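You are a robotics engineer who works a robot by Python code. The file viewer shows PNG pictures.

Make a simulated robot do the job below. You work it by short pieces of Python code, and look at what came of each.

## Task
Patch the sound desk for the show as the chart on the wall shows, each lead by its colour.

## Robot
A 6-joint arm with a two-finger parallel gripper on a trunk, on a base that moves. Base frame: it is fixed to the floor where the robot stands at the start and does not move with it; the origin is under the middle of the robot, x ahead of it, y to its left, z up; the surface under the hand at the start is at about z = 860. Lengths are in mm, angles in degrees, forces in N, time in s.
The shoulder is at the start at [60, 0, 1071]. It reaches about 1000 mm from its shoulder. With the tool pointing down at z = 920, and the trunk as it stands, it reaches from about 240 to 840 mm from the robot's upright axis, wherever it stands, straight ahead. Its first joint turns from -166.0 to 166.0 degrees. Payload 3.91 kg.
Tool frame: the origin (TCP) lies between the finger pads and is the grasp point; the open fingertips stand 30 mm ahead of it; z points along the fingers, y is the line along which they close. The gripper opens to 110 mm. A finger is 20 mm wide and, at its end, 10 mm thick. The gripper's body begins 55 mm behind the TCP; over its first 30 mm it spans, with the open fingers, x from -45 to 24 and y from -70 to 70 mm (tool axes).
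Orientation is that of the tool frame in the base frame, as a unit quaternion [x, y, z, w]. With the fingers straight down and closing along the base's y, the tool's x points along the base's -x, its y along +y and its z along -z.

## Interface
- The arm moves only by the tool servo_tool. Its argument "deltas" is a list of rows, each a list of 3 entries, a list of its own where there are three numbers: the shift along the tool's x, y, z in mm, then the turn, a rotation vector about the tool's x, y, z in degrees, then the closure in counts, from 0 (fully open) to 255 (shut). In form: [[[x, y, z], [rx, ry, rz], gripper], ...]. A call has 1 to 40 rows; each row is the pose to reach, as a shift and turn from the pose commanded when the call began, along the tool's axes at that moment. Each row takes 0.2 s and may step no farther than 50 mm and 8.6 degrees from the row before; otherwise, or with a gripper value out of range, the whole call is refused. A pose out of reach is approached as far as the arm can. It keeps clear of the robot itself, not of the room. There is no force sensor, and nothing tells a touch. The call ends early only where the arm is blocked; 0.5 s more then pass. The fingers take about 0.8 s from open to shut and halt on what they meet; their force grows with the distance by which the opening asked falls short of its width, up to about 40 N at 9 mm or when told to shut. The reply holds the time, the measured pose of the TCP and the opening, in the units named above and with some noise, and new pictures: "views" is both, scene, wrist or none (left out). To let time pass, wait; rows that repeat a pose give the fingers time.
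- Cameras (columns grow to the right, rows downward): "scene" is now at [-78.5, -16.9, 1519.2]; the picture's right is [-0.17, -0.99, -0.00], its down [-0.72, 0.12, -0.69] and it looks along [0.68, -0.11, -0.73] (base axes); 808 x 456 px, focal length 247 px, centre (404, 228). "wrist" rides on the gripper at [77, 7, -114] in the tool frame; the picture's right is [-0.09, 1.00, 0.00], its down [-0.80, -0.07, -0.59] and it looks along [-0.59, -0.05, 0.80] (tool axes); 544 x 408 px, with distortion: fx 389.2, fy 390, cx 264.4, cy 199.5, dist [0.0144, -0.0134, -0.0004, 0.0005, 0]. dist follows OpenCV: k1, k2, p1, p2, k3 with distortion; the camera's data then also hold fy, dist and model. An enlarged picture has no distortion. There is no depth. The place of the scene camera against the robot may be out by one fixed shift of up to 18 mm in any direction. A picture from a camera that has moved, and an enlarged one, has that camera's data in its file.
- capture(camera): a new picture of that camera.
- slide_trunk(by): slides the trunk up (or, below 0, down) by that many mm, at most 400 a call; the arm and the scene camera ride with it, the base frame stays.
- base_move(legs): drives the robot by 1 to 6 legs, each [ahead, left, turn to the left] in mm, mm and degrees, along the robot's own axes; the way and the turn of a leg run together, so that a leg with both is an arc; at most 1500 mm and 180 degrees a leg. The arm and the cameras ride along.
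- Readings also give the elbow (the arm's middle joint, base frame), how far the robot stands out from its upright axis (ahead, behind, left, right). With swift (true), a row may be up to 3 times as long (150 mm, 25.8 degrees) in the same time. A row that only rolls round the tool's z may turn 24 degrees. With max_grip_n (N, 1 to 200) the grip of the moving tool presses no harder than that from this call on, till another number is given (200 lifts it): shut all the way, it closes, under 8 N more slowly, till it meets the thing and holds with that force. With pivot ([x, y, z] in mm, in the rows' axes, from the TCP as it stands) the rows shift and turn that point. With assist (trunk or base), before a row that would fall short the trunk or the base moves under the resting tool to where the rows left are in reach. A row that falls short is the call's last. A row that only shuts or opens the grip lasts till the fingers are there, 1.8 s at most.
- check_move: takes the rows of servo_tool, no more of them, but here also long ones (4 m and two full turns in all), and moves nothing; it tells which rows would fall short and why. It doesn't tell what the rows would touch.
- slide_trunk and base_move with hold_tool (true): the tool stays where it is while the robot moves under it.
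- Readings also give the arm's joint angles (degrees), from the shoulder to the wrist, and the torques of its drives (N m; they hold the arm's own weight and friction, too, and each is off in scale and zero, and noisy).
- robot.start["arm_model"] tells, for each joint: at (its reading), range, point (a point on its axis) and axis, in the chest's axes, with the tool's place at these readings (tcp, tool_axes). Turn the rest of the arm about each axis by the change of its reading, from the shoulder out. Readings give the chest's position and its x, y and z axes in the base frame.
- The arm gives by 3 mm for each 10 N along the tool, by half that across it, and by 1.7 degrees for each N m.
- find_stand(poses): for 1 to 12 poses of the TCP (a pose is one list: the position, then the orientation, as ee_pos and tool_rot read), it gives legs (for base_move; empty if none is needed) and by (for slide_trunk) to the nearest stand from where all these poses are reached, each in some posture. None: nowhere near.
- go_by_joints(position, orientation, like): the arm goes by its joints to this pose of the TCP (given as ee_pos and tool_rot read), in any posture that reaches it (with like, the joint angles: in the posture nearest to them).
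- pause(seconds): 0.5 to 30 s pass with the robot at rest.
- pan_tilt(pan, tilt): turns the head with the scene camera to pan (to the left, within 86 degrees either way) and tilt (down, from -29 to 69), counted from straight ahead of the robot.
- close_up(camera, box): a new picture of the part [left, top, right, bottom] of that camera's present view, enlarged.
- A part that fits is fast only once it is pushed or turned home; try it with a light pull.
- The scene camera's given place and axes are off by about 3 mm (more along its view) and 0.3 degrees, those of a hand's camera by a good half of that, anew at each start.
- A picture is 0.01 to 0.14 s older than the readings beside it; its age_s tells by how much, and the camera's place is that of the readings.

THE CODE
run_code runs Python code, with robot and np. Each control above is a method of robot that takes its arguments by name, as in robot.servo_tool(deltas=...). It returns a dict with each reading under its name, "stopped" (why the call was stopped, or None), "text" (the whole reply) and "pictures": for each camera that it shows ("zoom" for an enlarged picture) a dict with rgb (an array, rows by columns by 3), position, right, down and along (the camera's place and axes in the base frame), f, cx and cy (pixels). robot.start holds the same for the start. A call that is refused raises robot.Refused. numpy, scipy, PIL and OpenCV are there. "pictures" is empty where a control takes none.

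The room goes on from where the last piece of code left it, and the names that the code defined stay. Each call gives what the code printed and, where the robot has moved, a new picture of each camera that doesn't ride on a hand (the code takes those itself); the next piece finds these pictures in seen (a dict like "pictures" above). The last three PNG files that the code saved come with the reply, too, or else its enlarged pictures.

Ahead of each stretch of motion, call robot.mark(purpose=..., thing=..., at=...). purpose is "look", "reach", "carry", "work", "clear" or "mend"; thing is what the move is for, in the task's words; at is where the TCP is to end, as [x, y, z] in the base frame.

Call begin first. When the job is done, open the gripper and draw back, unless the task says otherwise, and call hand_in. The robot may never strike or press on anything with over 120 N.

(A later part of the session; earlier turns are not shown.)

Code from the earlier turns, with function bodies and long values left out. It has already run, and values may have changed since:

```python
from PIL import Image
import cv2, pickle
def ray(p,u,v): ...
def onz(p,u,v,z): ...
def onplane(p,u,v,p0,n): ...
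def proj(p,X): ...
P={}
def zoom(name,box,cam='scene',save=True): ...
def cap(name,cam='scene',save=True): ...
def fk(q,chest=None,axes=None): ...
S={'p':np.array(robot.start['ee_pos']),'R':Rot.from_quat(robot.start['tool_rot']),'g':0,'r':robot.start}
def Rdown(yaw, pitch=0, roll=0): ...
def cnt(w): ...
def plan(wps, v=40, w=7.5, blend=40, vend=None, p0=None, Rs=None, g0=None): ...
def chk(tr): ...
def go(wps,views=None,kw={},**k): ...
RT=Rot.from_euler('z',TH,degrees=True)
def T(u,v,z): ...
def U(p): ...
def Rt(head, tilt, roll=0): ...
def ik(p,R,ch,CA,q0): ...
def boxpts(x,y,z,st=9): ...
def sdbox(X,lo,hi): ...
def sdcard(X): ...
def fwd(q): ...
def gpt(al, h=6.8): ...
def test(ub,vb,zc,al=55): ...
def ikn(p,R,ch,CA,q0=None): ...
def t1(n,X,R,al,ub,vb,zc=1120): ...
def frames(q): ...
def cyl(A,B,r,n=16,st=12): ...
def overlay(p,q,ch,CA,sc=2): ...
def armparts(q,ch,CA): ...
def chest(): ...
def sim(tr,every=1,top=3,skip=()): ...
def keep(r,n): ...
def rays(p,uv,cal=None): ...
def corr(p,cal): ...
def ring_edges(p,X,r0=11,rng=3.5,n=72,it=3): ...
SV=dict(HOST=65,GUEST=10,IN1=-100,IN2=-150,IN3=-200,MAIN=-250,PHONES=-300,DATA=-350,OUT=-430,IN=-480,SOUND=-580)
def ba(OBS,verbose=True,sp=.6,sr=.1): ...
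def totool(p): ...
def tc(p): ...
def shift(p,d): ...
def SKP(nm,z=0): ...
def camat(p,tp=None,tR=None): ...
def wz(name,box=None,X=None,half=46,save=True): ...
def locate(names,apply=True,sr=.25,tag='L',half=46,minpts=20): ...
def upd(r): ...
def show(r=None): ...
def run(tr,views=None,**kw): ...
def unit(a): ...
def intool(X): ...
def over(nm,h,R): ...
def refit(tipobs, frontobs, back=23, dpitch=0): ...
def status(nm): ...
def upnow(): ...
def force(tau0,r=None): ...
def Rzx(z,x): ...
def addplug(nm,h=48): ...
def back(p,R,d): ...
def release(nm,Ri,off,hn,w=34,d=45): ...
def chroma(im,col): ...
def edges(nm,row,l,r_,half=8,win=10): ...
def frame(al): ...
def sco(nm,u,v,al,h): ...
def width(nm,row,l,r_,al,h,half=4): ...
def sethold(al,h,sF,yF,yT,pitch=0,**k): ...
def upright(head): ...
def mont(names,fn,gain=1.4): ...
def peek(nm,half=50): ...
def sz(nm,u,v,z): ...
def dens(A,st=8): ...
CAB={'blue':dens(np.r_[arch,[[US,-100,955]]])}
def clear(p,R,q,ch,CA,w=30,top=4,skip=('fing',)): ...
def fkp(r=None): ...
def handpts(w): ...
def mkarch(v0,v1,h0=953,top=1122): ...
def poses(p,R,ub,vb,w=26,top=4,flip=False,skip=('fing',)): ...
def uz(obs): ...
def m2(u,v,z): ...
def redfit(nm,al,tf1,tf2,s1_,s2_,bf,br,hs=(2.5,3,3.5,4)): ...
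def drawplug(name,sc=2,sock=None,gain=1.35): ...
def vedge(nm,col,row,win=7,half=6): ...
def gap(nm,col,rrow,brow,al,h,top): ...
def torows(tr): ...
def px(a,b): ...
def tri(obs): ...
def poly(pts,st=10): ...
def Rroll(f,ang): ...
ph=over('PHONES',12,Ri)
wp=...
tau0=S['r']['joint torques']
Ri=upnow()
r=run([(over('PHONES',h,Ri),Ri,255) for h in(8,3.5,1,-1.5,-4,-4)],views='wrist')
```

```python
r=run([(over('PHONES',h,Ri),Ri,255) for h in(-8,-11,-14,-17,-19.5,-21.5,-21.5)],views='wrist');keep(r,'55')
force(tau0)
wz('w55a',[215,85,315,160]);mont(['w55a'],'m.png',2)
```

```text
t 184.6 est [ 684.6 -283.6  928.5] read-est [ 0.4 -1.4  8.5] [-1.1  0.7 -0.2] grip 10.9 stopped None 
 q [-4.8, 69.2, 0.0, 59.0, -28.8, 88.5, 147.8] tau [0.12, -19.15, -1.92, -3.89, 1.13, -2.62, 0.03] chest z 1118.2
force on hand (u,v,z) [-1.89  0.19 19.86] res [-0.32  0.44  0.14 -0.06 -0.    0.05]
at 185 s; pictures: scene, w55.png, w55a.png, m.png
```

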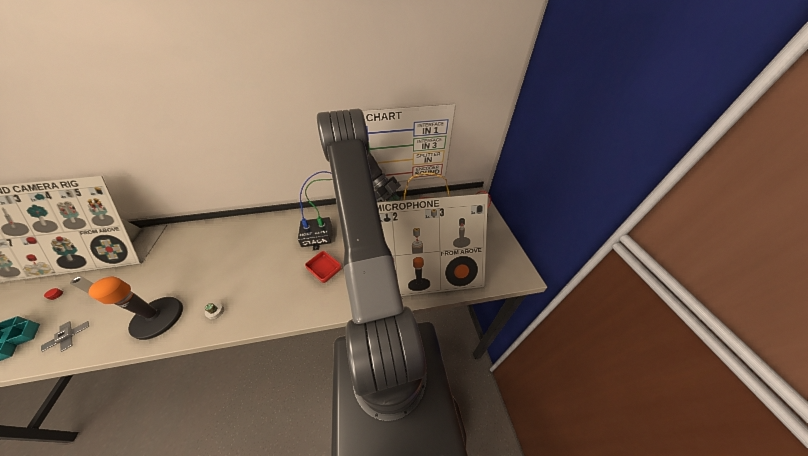

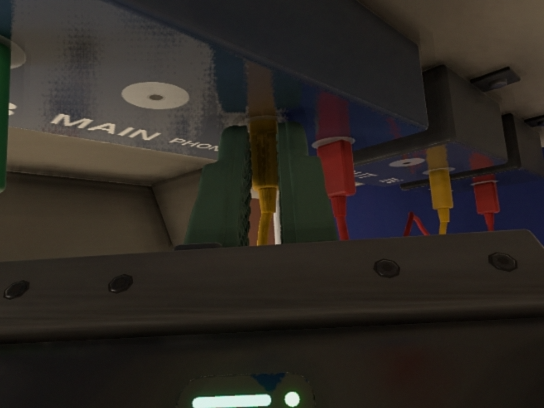

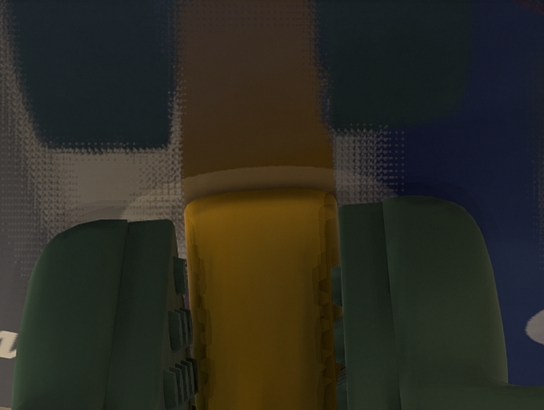

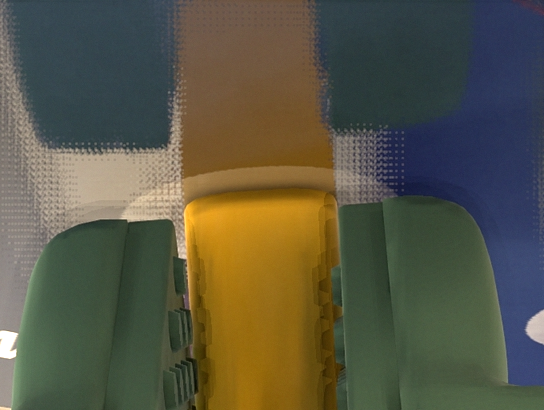

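```python
gap('w55a',265,167,190,46,5.7,6)
r=run([(over('PHONES',h,Ri),Ri,255) for h in(-17,-13.5,-11.7,-11.7)],views='wrist');keep(r,'56')
force(tau0)
wz('w56a',[215,85,315,160]);mont(['w55a','w56a'],'m.png',2)
gap('w56a',265,165,190,46,5.7,6)
```

```text
w55a 166.0 185.4 ring s 16.15 body s 16.61 gap -0.46
t 185.5 est [ 684.6 -283.6  938.3] read-est [ 0.  -1.9 -0.9] [-0.2  0.   0. ] grip 10.9 stopped None 
 q [-4.7, 68.4, 0.0, 59.9, -28.4, 87.6, 147.7] tau [1.44, -31.81, -1.93, -6.42, -1.71, 0.9, -0.01] chest z 1116.4
force on hand (u,v,z) [ 0.02  1.23 -2.21] res [ 0.17 -0.91  0.04  0.03 -0.02  0.01]
w56a 162.8 189.4 ring s 16.4 body s 16.29 gap 0.11
at 186 s; pictures: scene, w56.png, w56a.png, m.png
```

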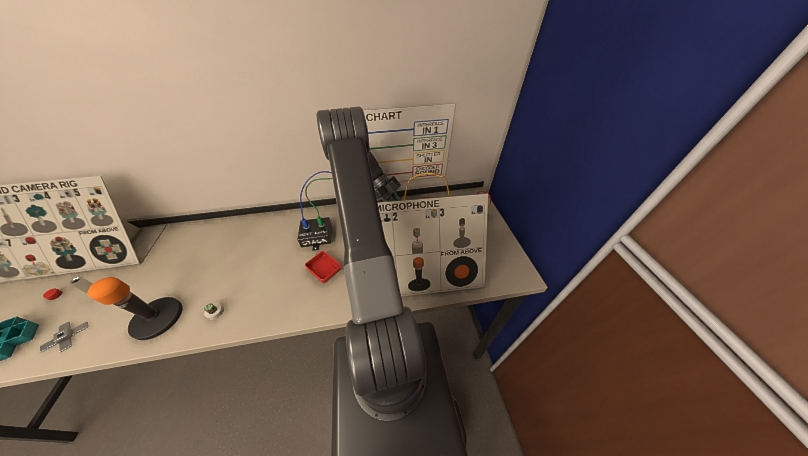

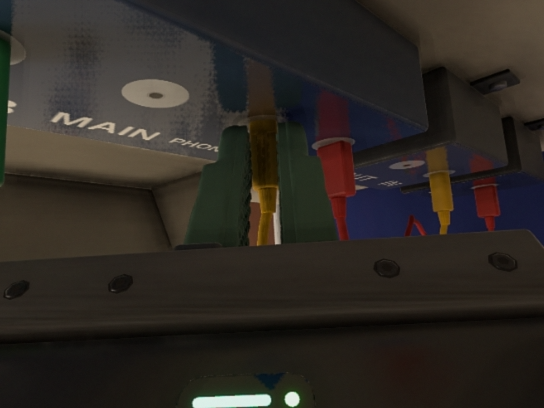

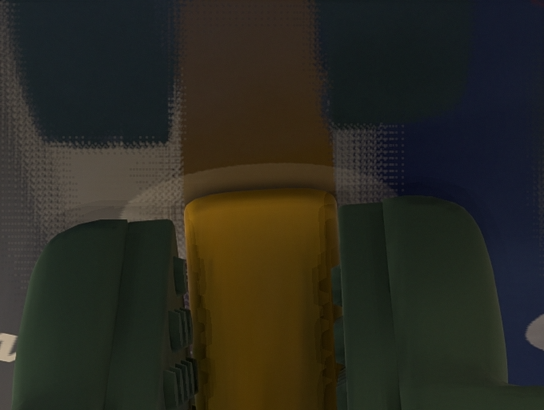

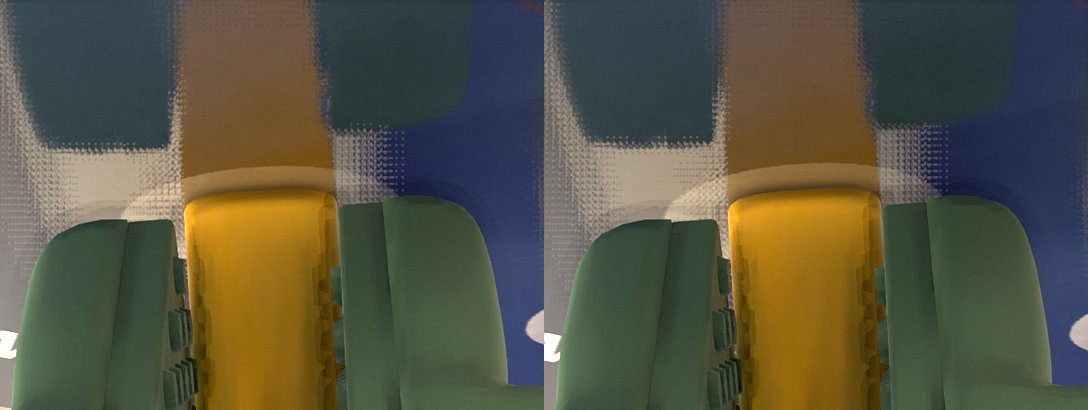

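```python
zoom('s56a',[290,130,490,243])
cs=P['s56a']
def onu(p,a,b,u):
    o,d=ray(p,a,b);n=T(1,0,0);return U(o+d*(u-o@n)/(d@n))
cs=seen['scene']
Y=[onu(cs,a,b,669.5) for a,b in((404,197),(406,183),(412,176),(425,174),(440,175),(447,180),(449,195))];print(np.round(Y))
CAB['yel']=poly([(669.5,-300,945)]+Y+[(669.5,-480,945)])
addplug('PHONES',38)
pn=over('PHONES',-15,Ri);g=cnt(28)
Rf=Rt(-100,5);pf=T(690,-235,1215)
wp=[(T(700,-270,975),Rt(-128,-37),g,16),(T(722,-258,1060),Rt(-118,-22)),(T(722,-248,1150),Rt(-107,-6)),(pf,Rf,g)]
tr=plan(wp,p0=pn,Rs=Ri,g0=g,v=35);sim(tr,1,5)
```

```text
[[ 670. -306.  993.]
 [ 670. -313. 1054.]
 [ 670. -333. 1081.]
 [ 670. -378. 1083.]
 [ 670. -431. 1073.]
 [ 670. -460. 1049.]
 [ 670. -477.  979.]]
0 [ 686. -282.  939.] e=0 [ -5.  68.  60. -28.  87. 147.] [(2, 'fing', 'pPHONES'), (2, 'fore', '~green'), (5, 'fing', 'intf'), (7, 'fore', '~blue'), (10, 'body', 'pIN3')]
1 [ 690. -279.  948.] e=0 [ -5.  67.  60. -28.  86. 146.] [(2, 'fing', 'pPHONES'), (3, 'fore', '~green'), (10, 'fore', '~blue'), (14, 'fing', 'intf'), (14, 'fing', '~yel')]
2 [ 695. -275.  961.] e=0 [ -5.  65.  61. -27.  85. 144.] [(2, 'fore', '~green'), (6, 'fing', 'pPHONES'), (12, 'fing', '~yel'), (16, 'wr6', 'chart'), (17, 'fore', '~blue')]
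3 [ 700. -270.  978.] e=0 [ -5.  62.  61. -26.  84. 142.] [(11, 'body', '~green'), (18, 'cam', 'chart'), (18, 'fing', '~yel'), (19, 'fing', 'pPHONES'), (22, 'cam', 'wall')]
4 [ 707. -266. 1003.] e=0 [ -5.  59.  62. -24.  82. 138.] [(13, 'body', '~green'), (20, 'cam', 'chart'), (23, 'cam', 'wall'), (27, 'fing', '~yel'), (42, 'fing', 'pPHONES')]
5 [ 715. -262. 1034.] e=0 [ -5.  55.  62. -22.  80. 132.] [(20, 'body', '~green'), (23, 'cam', 'chart'), (27, 'cam', 'wall'), (39, 'fing', '~yel'), (69, 'fing', 'pIN3')]
6 [ 720. -258. 1065.] e=0 [ -4.  51.  61. -18.  79. 126.] [(29, 'cam', 'chart'), (32, 'body', '~green'), (33, 'cam', 'wall'), (49, 'fing', '~yel'), (92, 'fing', 'pIN3')]
7 [ 722. -254. 1096.] e=0 [ -3.  48.  61. -14.  79. 120.] [(40, 'cam', 'chart'), (43, 'cam', 'wall'), (54, 'fing', '~green'), (58, 'fing', '~yel'), (110, 'body', '~blue')]
8 [ 721. -250. 1128.] e=0 [ -2.  45.  59.  -9.  80. 113.] [(51, 'body', 'chart'), (54, 'body', 'wall'), (61, 'fing', '~green'), (75, 'fing', '~yel'), (131, 'body', '~blue')]
9 [ 716. -246. 1158.] e=0 [ -1.  42.  59.  -4.  81. 107.] [(61, 'body', 'chart'), (64, 'body', 'wall'), (70, 'fing', '~green'), (95, 'fing', '~yel'), (136, 'fing', '~blue')]
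10 [ 704. -241. 1187.] e=0 [  0.  38.  59.   0.  83. 102.] [(76, 'body', 'chart'), (79, 'body', 'wall'), (82, 'fing', '~green'), (115, 'fing', '~yel'), (140, 'fing', '~blue')]
11 [ 694. -237. 1207.] e=0 [ 1. 36. 58.  4. 85. 99.] [(88, 'body', 'chart'), (90, 'body', 'wall'), (94, 'fing', '~green'), (131, 'fing', '~yel'), (147, 'fing', '~blue')]
12 [ 690. -235. 1215.] e=0 [ 1. 35. 58.  5. 86. 98.] [(94, 'body', 'chart'), (95, 'body', 'wall'), (100, 'fing', '~green'), (138, 'fing', '~yel'), (149, 'fing', '~blue')]
at 186 s; pictures: s56a.png
```

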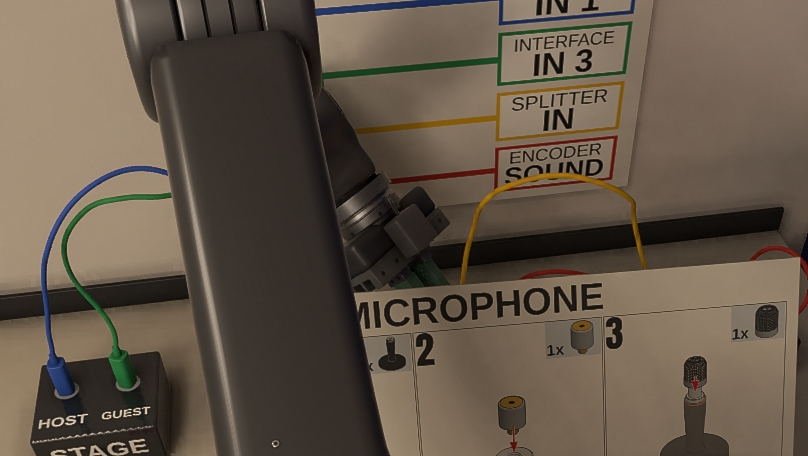

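```python
Rf=Rt(-178,-3);pf=T(680,-320,1215)
wp=[(T(699,-271,975),Rt(-129,-37),g,16),(T(715,-264,1060),Rt(-132,-23)),(T(706,-285,1150),Rt(-153,-11)),(pf,Rf,cnt(60))]
tr=plan(wp,p0=pn,Rs=Ri,g0=g,v=35);sim(tr,1,5)
c=camat('w56',pf,Rf)
for k in SV: print(k,proj(c,SKP(k)).round())
```

```text
0 [ 686. -282.  939.] e=0 [ -5.  68.  60. -28.  87. 147.] [(2, 'fing', 'pPHONES'), (3, 'fore', '~green'), (5, 'fing', 'intf'), (8, 'fore', '~blue'), (11, 'body', 'pIN3')]
1 [ 690. -279.  949.] e=0 [ -5.  66.  60. -27.  86. 146.] [(2, 'fing', 'pPHONES'), (3, 'fore', '~green'), (12, 'fore', '~blue'), (14, 'fing', '~yel'), (14, 'wr6', 'chart')]
2 [ 695. -275.  964.] e=0 [ -5.  64.  61. -26.  85. 144.] [(3, 'fore', '~green'), (7, 'fing', 'pPHONES'), (12, 'fing', '~yel'), (16, 'wr6', 'chart'), (19, 'wr6', 'wall')]
3 [ 701. -271.  986.] e=0 [ -5.  62.  60. -24.  85. 142.] [(12, 'body', '~green'), (15, 'cam', 'chart'), (18, 'cam', 'wall'), (20, 'fing', '~yel'), (25, 'fing', 'pPHONES')]
4 [ 707. -268. 1017.] e=0 [ -4.  58.  60. -21.  85. 141.] [(11, 'cam', 'chart'), (14, 'cam', 'wall'), (18, 'body', '~green'), (30, 'fing', '~yel'), (53, 'fing', 'pPHONES')]
5 [ 712. -266. 1050.] e=0 [ -3.  55.  58. -17.  85. 140.] [(7, 'cam', 'chart'), (10, 'cam', 'wall'), (33, 'body', '~green'), (39, 'fing', '~yel'), (81, 'fing', 'pIN3')]
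6 [ 713. -269. 1080.] e=0 [ -2.  52.  57. -14.  86. 141.] [(4, 'cam', 'chart'), (8, 'cam', 'wall'), (41, 'fing', '~yel'), (53, 'body', '~green'), (103, 'fing', '~red')]
7 [ 710. -275. 1108.] e=0 [ -0.  49.  56. -10.  88. 145.] [(4, 'cam', 'chart'), (8, 'cam', 'wall'), (44, 'fing', '~yel'), (66, 'fing', '~green'), (119, 'fing', '~red')]
8 [ 707. -282. 1135.] e=0 [  2.  47.  55.  -7.  89. 149.] [(7, 'cam', 'chart'), (10, 'cam', 'wall'), (48, 'fing', '~yel'), (80, 'fing', '~green'), (137, 'fing', '~red')]
9 [ 702. -290. 1159.] e=0 [  3.  44.  54.  -5.  90. 153.] [(16, 'cam', 'wall'), (18, 'cam', 'chart'), (58, 'fing', '~yel'), (94, 'fing', '~green'), (153, 'fing', '~red')]
10 [ 695. -300. 1178.] e=0 [  5.  42.  55.  -3.  90. 159.] [(26, 'cam', 'wall'), (31, 'cam', 'chart'), (70, 'fing', '~yel'), (108, 'fing', '~green'), (166, 'fing', '~red')]
11 [ 687. -310. 1196.] e=0 [  6.  40.  55.  -2.  90. 164.] [(38, 'cam', 'wall'), (53, 'cam', 'chart'), (85, 'fing', '~yel'), (123, 'fing', '~green'), (173, 'fing', 'card')]
12 [ 682. -317. 1210.] e=0 [  8.  38.  55.  -1.  90. 168.] [(48, 'cam', 'wall'), (71, 'cam', 'chart'), (97, 'fing', '~yel'), (135, 'fing', '~green'), (175, 'fing', 'card')]
13 [ 680. -320. 1215.] e=0 [  8.  38.  55.  -0.  90. 170.] [(52, 'cam', 'wall'), (78, 'cam', 'chart'), (101, 'fing', '~yel'), (139, 'fing', '~green'), (176, 'fing', 'card')]
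HOST [-114.   25.]
GUEST [-62.  21.]
IN1 [44. 15.]
IN2 [93. 12.]
IN3 [143.   9.]
MAIN [193.   6.]
PHONES [243.   3.]
DATA [294.   0.]
OUT [376.  -5.]
IN [428.  -8.]
SOUND [533. -14.]
at 186 s; pictures: none, as the robot has not moved
```

```python
Rf=Rt(-175,6);pf=T(690,-335,1220)
wp=[(T(699,-271,975),Rt(-128,-37),g,16),(T(714,-264,1055),Rt(-122,-21)),(T(704,-280,1145),Rt(-138,-4)),(pf,Rf,cnt(60))]
tr=plan(wp,p0=pn,Rs=Ri,g0=g,v=35);sim(tr,1,4)
c=camat('w56',pf,Rf)
for k in SV: print(k,proj(c,SKP(k)).round())
```

```text
0 [ 686. -282.  939.] e=0 [ -5.  68.  60. -28.  87. 147.] [(2, 'fing', 'pPHONES'), (2, 'fore', '~green'), (5, 'fing', 'intf'), (7, 'fore', '~blue')]
1 [ 690. -279.  949.] e=0 [ -5.  66.  60. -28.  86. 146.] [(1, 'fing', 'pPHONES'), (3, 'fore', '~green'), (11, 'fore', '~blue'), (14, 'fing', '~yel')]
2 [ 695. -275.  963.] e=0 [ -5.  64.  61. -27.  85. 144.] [(2, 'fore', '~green'), (6, 'fing', 'pPHONES'), (12, 'fing', '~yel'), (17, 'wr6', 'chart')]
3 [ 700. -271.  982.] e=0 [ -5.  62.  62. -25.  83. 141.] [(11, 'body', '~green'), (18, 'fing', '~yel'), (19, 'cam', 'chart'), (22, 'fing', 'pPHONES')]
4 [ 706. -268. 1010.] e=0 [ -5.  58.  62. -23.  81. 137.] [(14, 'body', '~green'), (22, 'cam', 'chart'), (25, 'cam', 'wall'), (28, 'fing', '~yel')]
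5 [ 711. -266. 1042.] e=0 [ -4.  53.  62. -19.  80. 133.] [(22, 'body', '~green'), (25, 'cam', 'chart'), (28, 'cam', 'wall'), (36, 'fing', '~yel')]
6 [ 712. -268. 1072.] e=0 [ -2.  50.  62. -15.  79. 131.] [(27, 'cam', 'chart'), (30, 'cam', 'wall'), (40, 'fing', '~yel'), (42, 'body', '~green')]
7 [ 709. -272. 1100.] e=0 [ -0.  47.  61. -10.  80. 132.] [(29, 'cam', 'chart'), (32, 'cam', 'wall'), (44, 'fing', '~yel'), (62, 'fing', '~green')]
8 [ 706. -277. 1127.] e=0 [  2.  44.  60.  -6.  81. 134.] [(32, 'cam', 'chart'), (35, 'cam', 'wall'), (53, 'fing', '~yel'), (72, 'fing', '~green')]
9 [ 703. -284. 1148.] e=0 [  3.  42.  60.  -3.  81. 138.] [(36, 'cam', 'chart'), (38, 'cam', 'wall'), (57, 'fing', '~yel'), (85, 'fing', '~green')]
10 [ 700. -294. 1164.] e=0 [  5.  40.  59.  -1.  81. 142.] [(39, 'cam', 'chart'), (40, 'cam', 'wall'), (63, 'fing', '~yel'), (98, 'fing', '~green')]
11 [ 698. -304. 1178.] e=0 [  6.  39.  59.  -0.  81. 148.] [(43, 'cam', 'wall'), (49, 'cam', 'chart'), (72, 'fing', '~yel'), (112, 'fing', '~green')]
12 [ 695. -315. 1192.] e=0 [  8.  38.  59.   0.  81. 153.] [(47, 'cam', 'wall'), (63, 'cam', 'chart'), (83, 'fing', '~yel'), (126, 'fing', '~green')]
13 [ 693. -325. 1206.] e=0 [  9.  36.  59.   1.  81. 159.] [(52, 'cam', 'wall'), (80, 'cam', 'chart'), (94, 'fing', '~yel'), (140, 'fing', '~green')]
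14 [ 691. -332. 1216.] e=0 [ 10.  35.  58.   2.  81. 163.] [(57, 'cam', 'wall'), (93, 'cam', 'chart'), (102, 'fing', '~yel'), (150, 'fing', '~green')]
15 [ 690. -335. 1220.] e=0 [ 10.  35.  58.   2.  81. 164.] [(59, 'cam', 'wall'), (98, 'cam', 'chart'), (105, 'fing', '~yel'), (154, 'fing', '~green')]
HOST [-101.   62.]
GUEST [-51.  62.]
IN1 [49. 62.]
IN2 [96. 62.]
IN3 [142.  62.]
MAIN [188.  62.]
PHONES [235.  62.]
DATA [281.  62.]
OUT [355.  62.]
IN [402.  62.]
SOUND [496.  62.]
at 186 s; pictures: none, as the robot has not moved
```

```python
robot.mark(purpose='clear',thing='yellow plug in INTERFACE PHONES',at=list(pf))
r=run([(pn,Ri,255),(pn,Ri,g),(pn,Ri,g)]+tr,views='wrist');keep(r,'57')
mont(['w57'],'m.png',1.5)
```

```text
t 191.2 est [ 690. -335. 1220.] read-est [ 0.9  1.8 -1. ] [-0.3  0.2 -0.2] grip 59.9 stopped None 
 q [9.7, 35.3, 0.0, 58.4, 1.3, 80.7, 165.1] tau [0.02, -23.44, -2.12, -9.08, -1.03, -0.2, 0.06] chest z 1118.1
at 191 s; pictures: scene, w57.png, m.png
```

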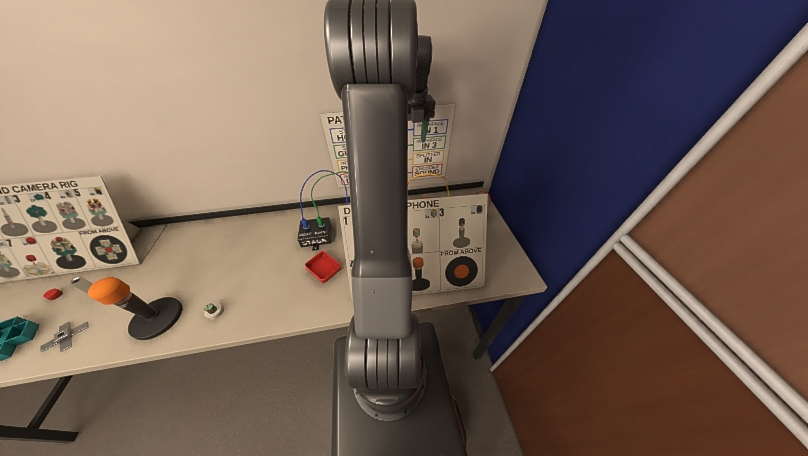

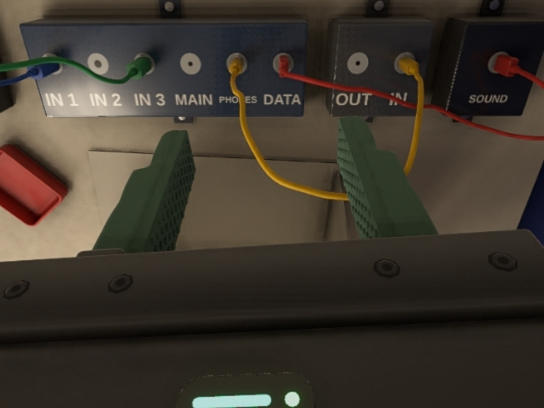

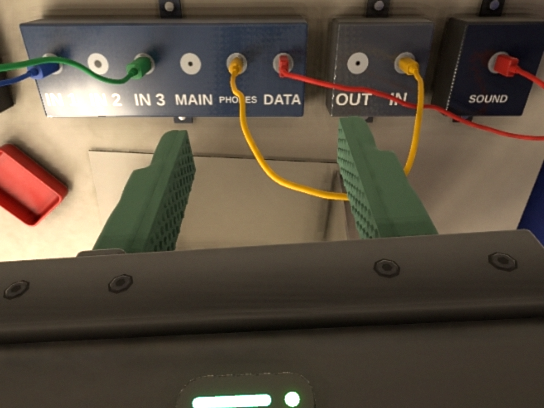

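```python
wz('f1',[10,15,170,135],save=False);wz('f2',[175,15,335,135],save=False);wz('f3',[375,15,535,135],save=False)
mont(['f1','f2','f3'],'f.png',1.7)
zoom('f4',[284,205,354,245]);zoom('f5',[270,90,520,310])
print(U(S['mp']),S['r']['grip_width'])
```

```text
[ 690.9 -333.2 1219. ] 59.9
at 191 s; pictures: f.png, f4.png, f5.png
```

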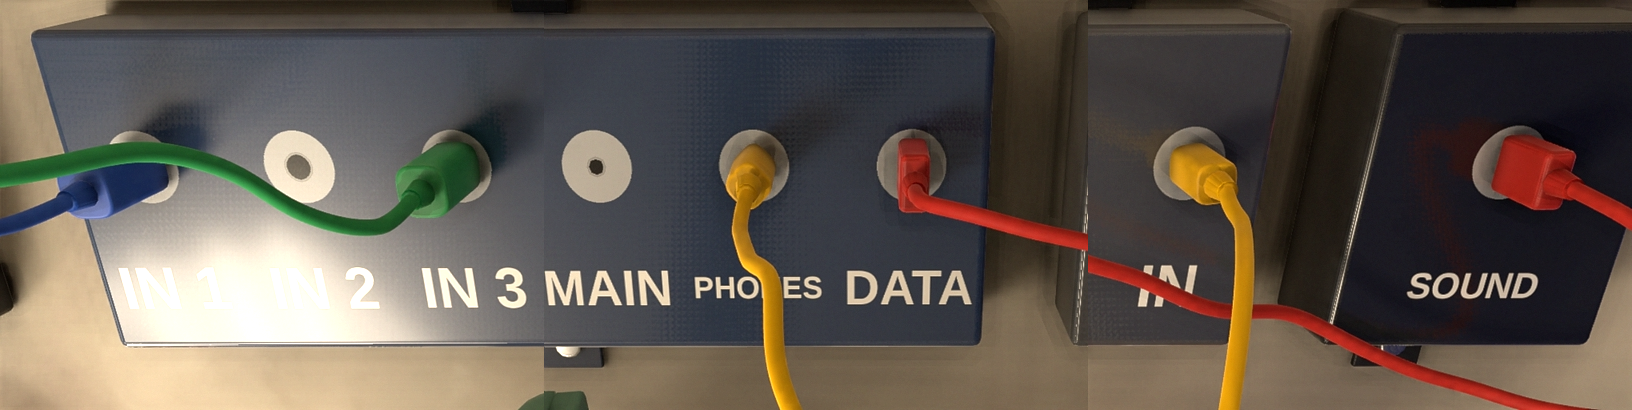

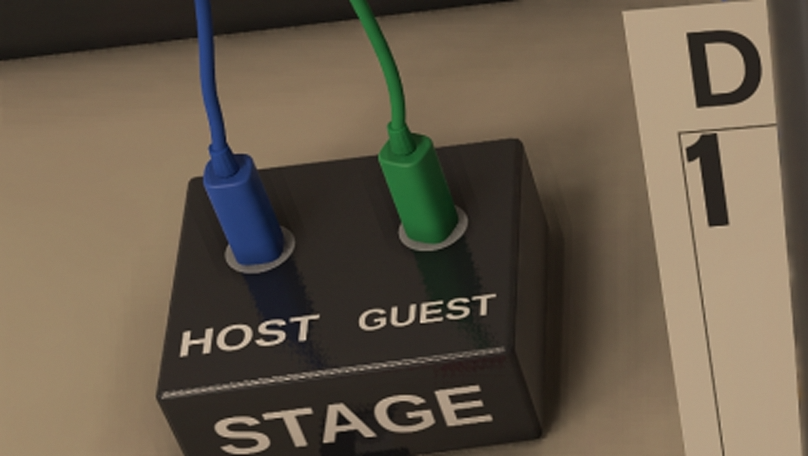

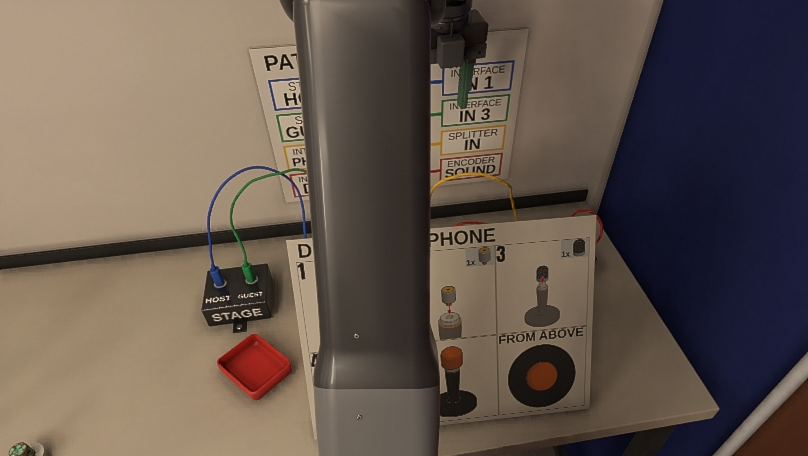

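```python
s0=robot.start['pictures']['scene'];s1=robot.capture(camera='scene')['pictures']['scene']
def top(p,z=870):
    uu,vv=np.meshgrid(np.arange(900,280,-1.),np.arange(1000,-700,-1.),indexing='ij')
    X=np.stack([uu,vv,np.full_like(uu,z)],-1).reshape(-1,3)@RT.as_matrix().T-np.array(p['position'])
    a=X@np.array(p['along']);x=(X@np.array(p['right']))/a*p['f']+p['cx'];y=(X@np.array(p['down']))/a*p['f']+p['cy']
    return cv2.remap(p['rgb'],x.reshape(uu.shape).astype(np.float32),y.reshape(uu.shape).astype(np.float32),cv2.INTER_CUBIC)
Image.fromarray(np.concatenate([top(s0),top(s1)],0)).resize((1360,992)).save('cmp.png')
```

```text
at 191 s; pictures: cmp.png
```

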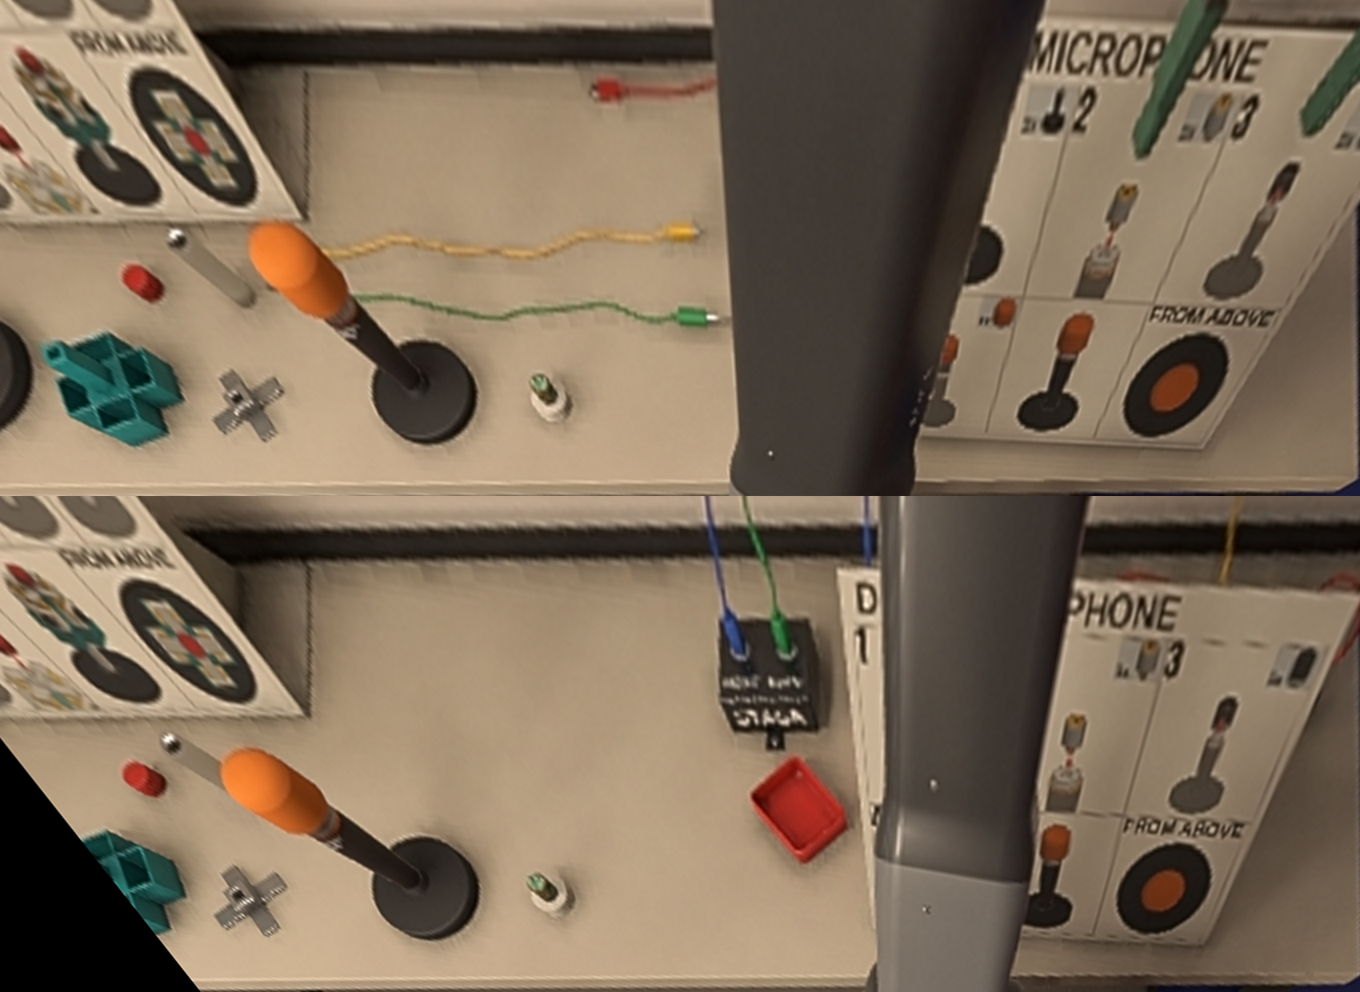

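Request:
hand_in()

```text
Handed in.
```

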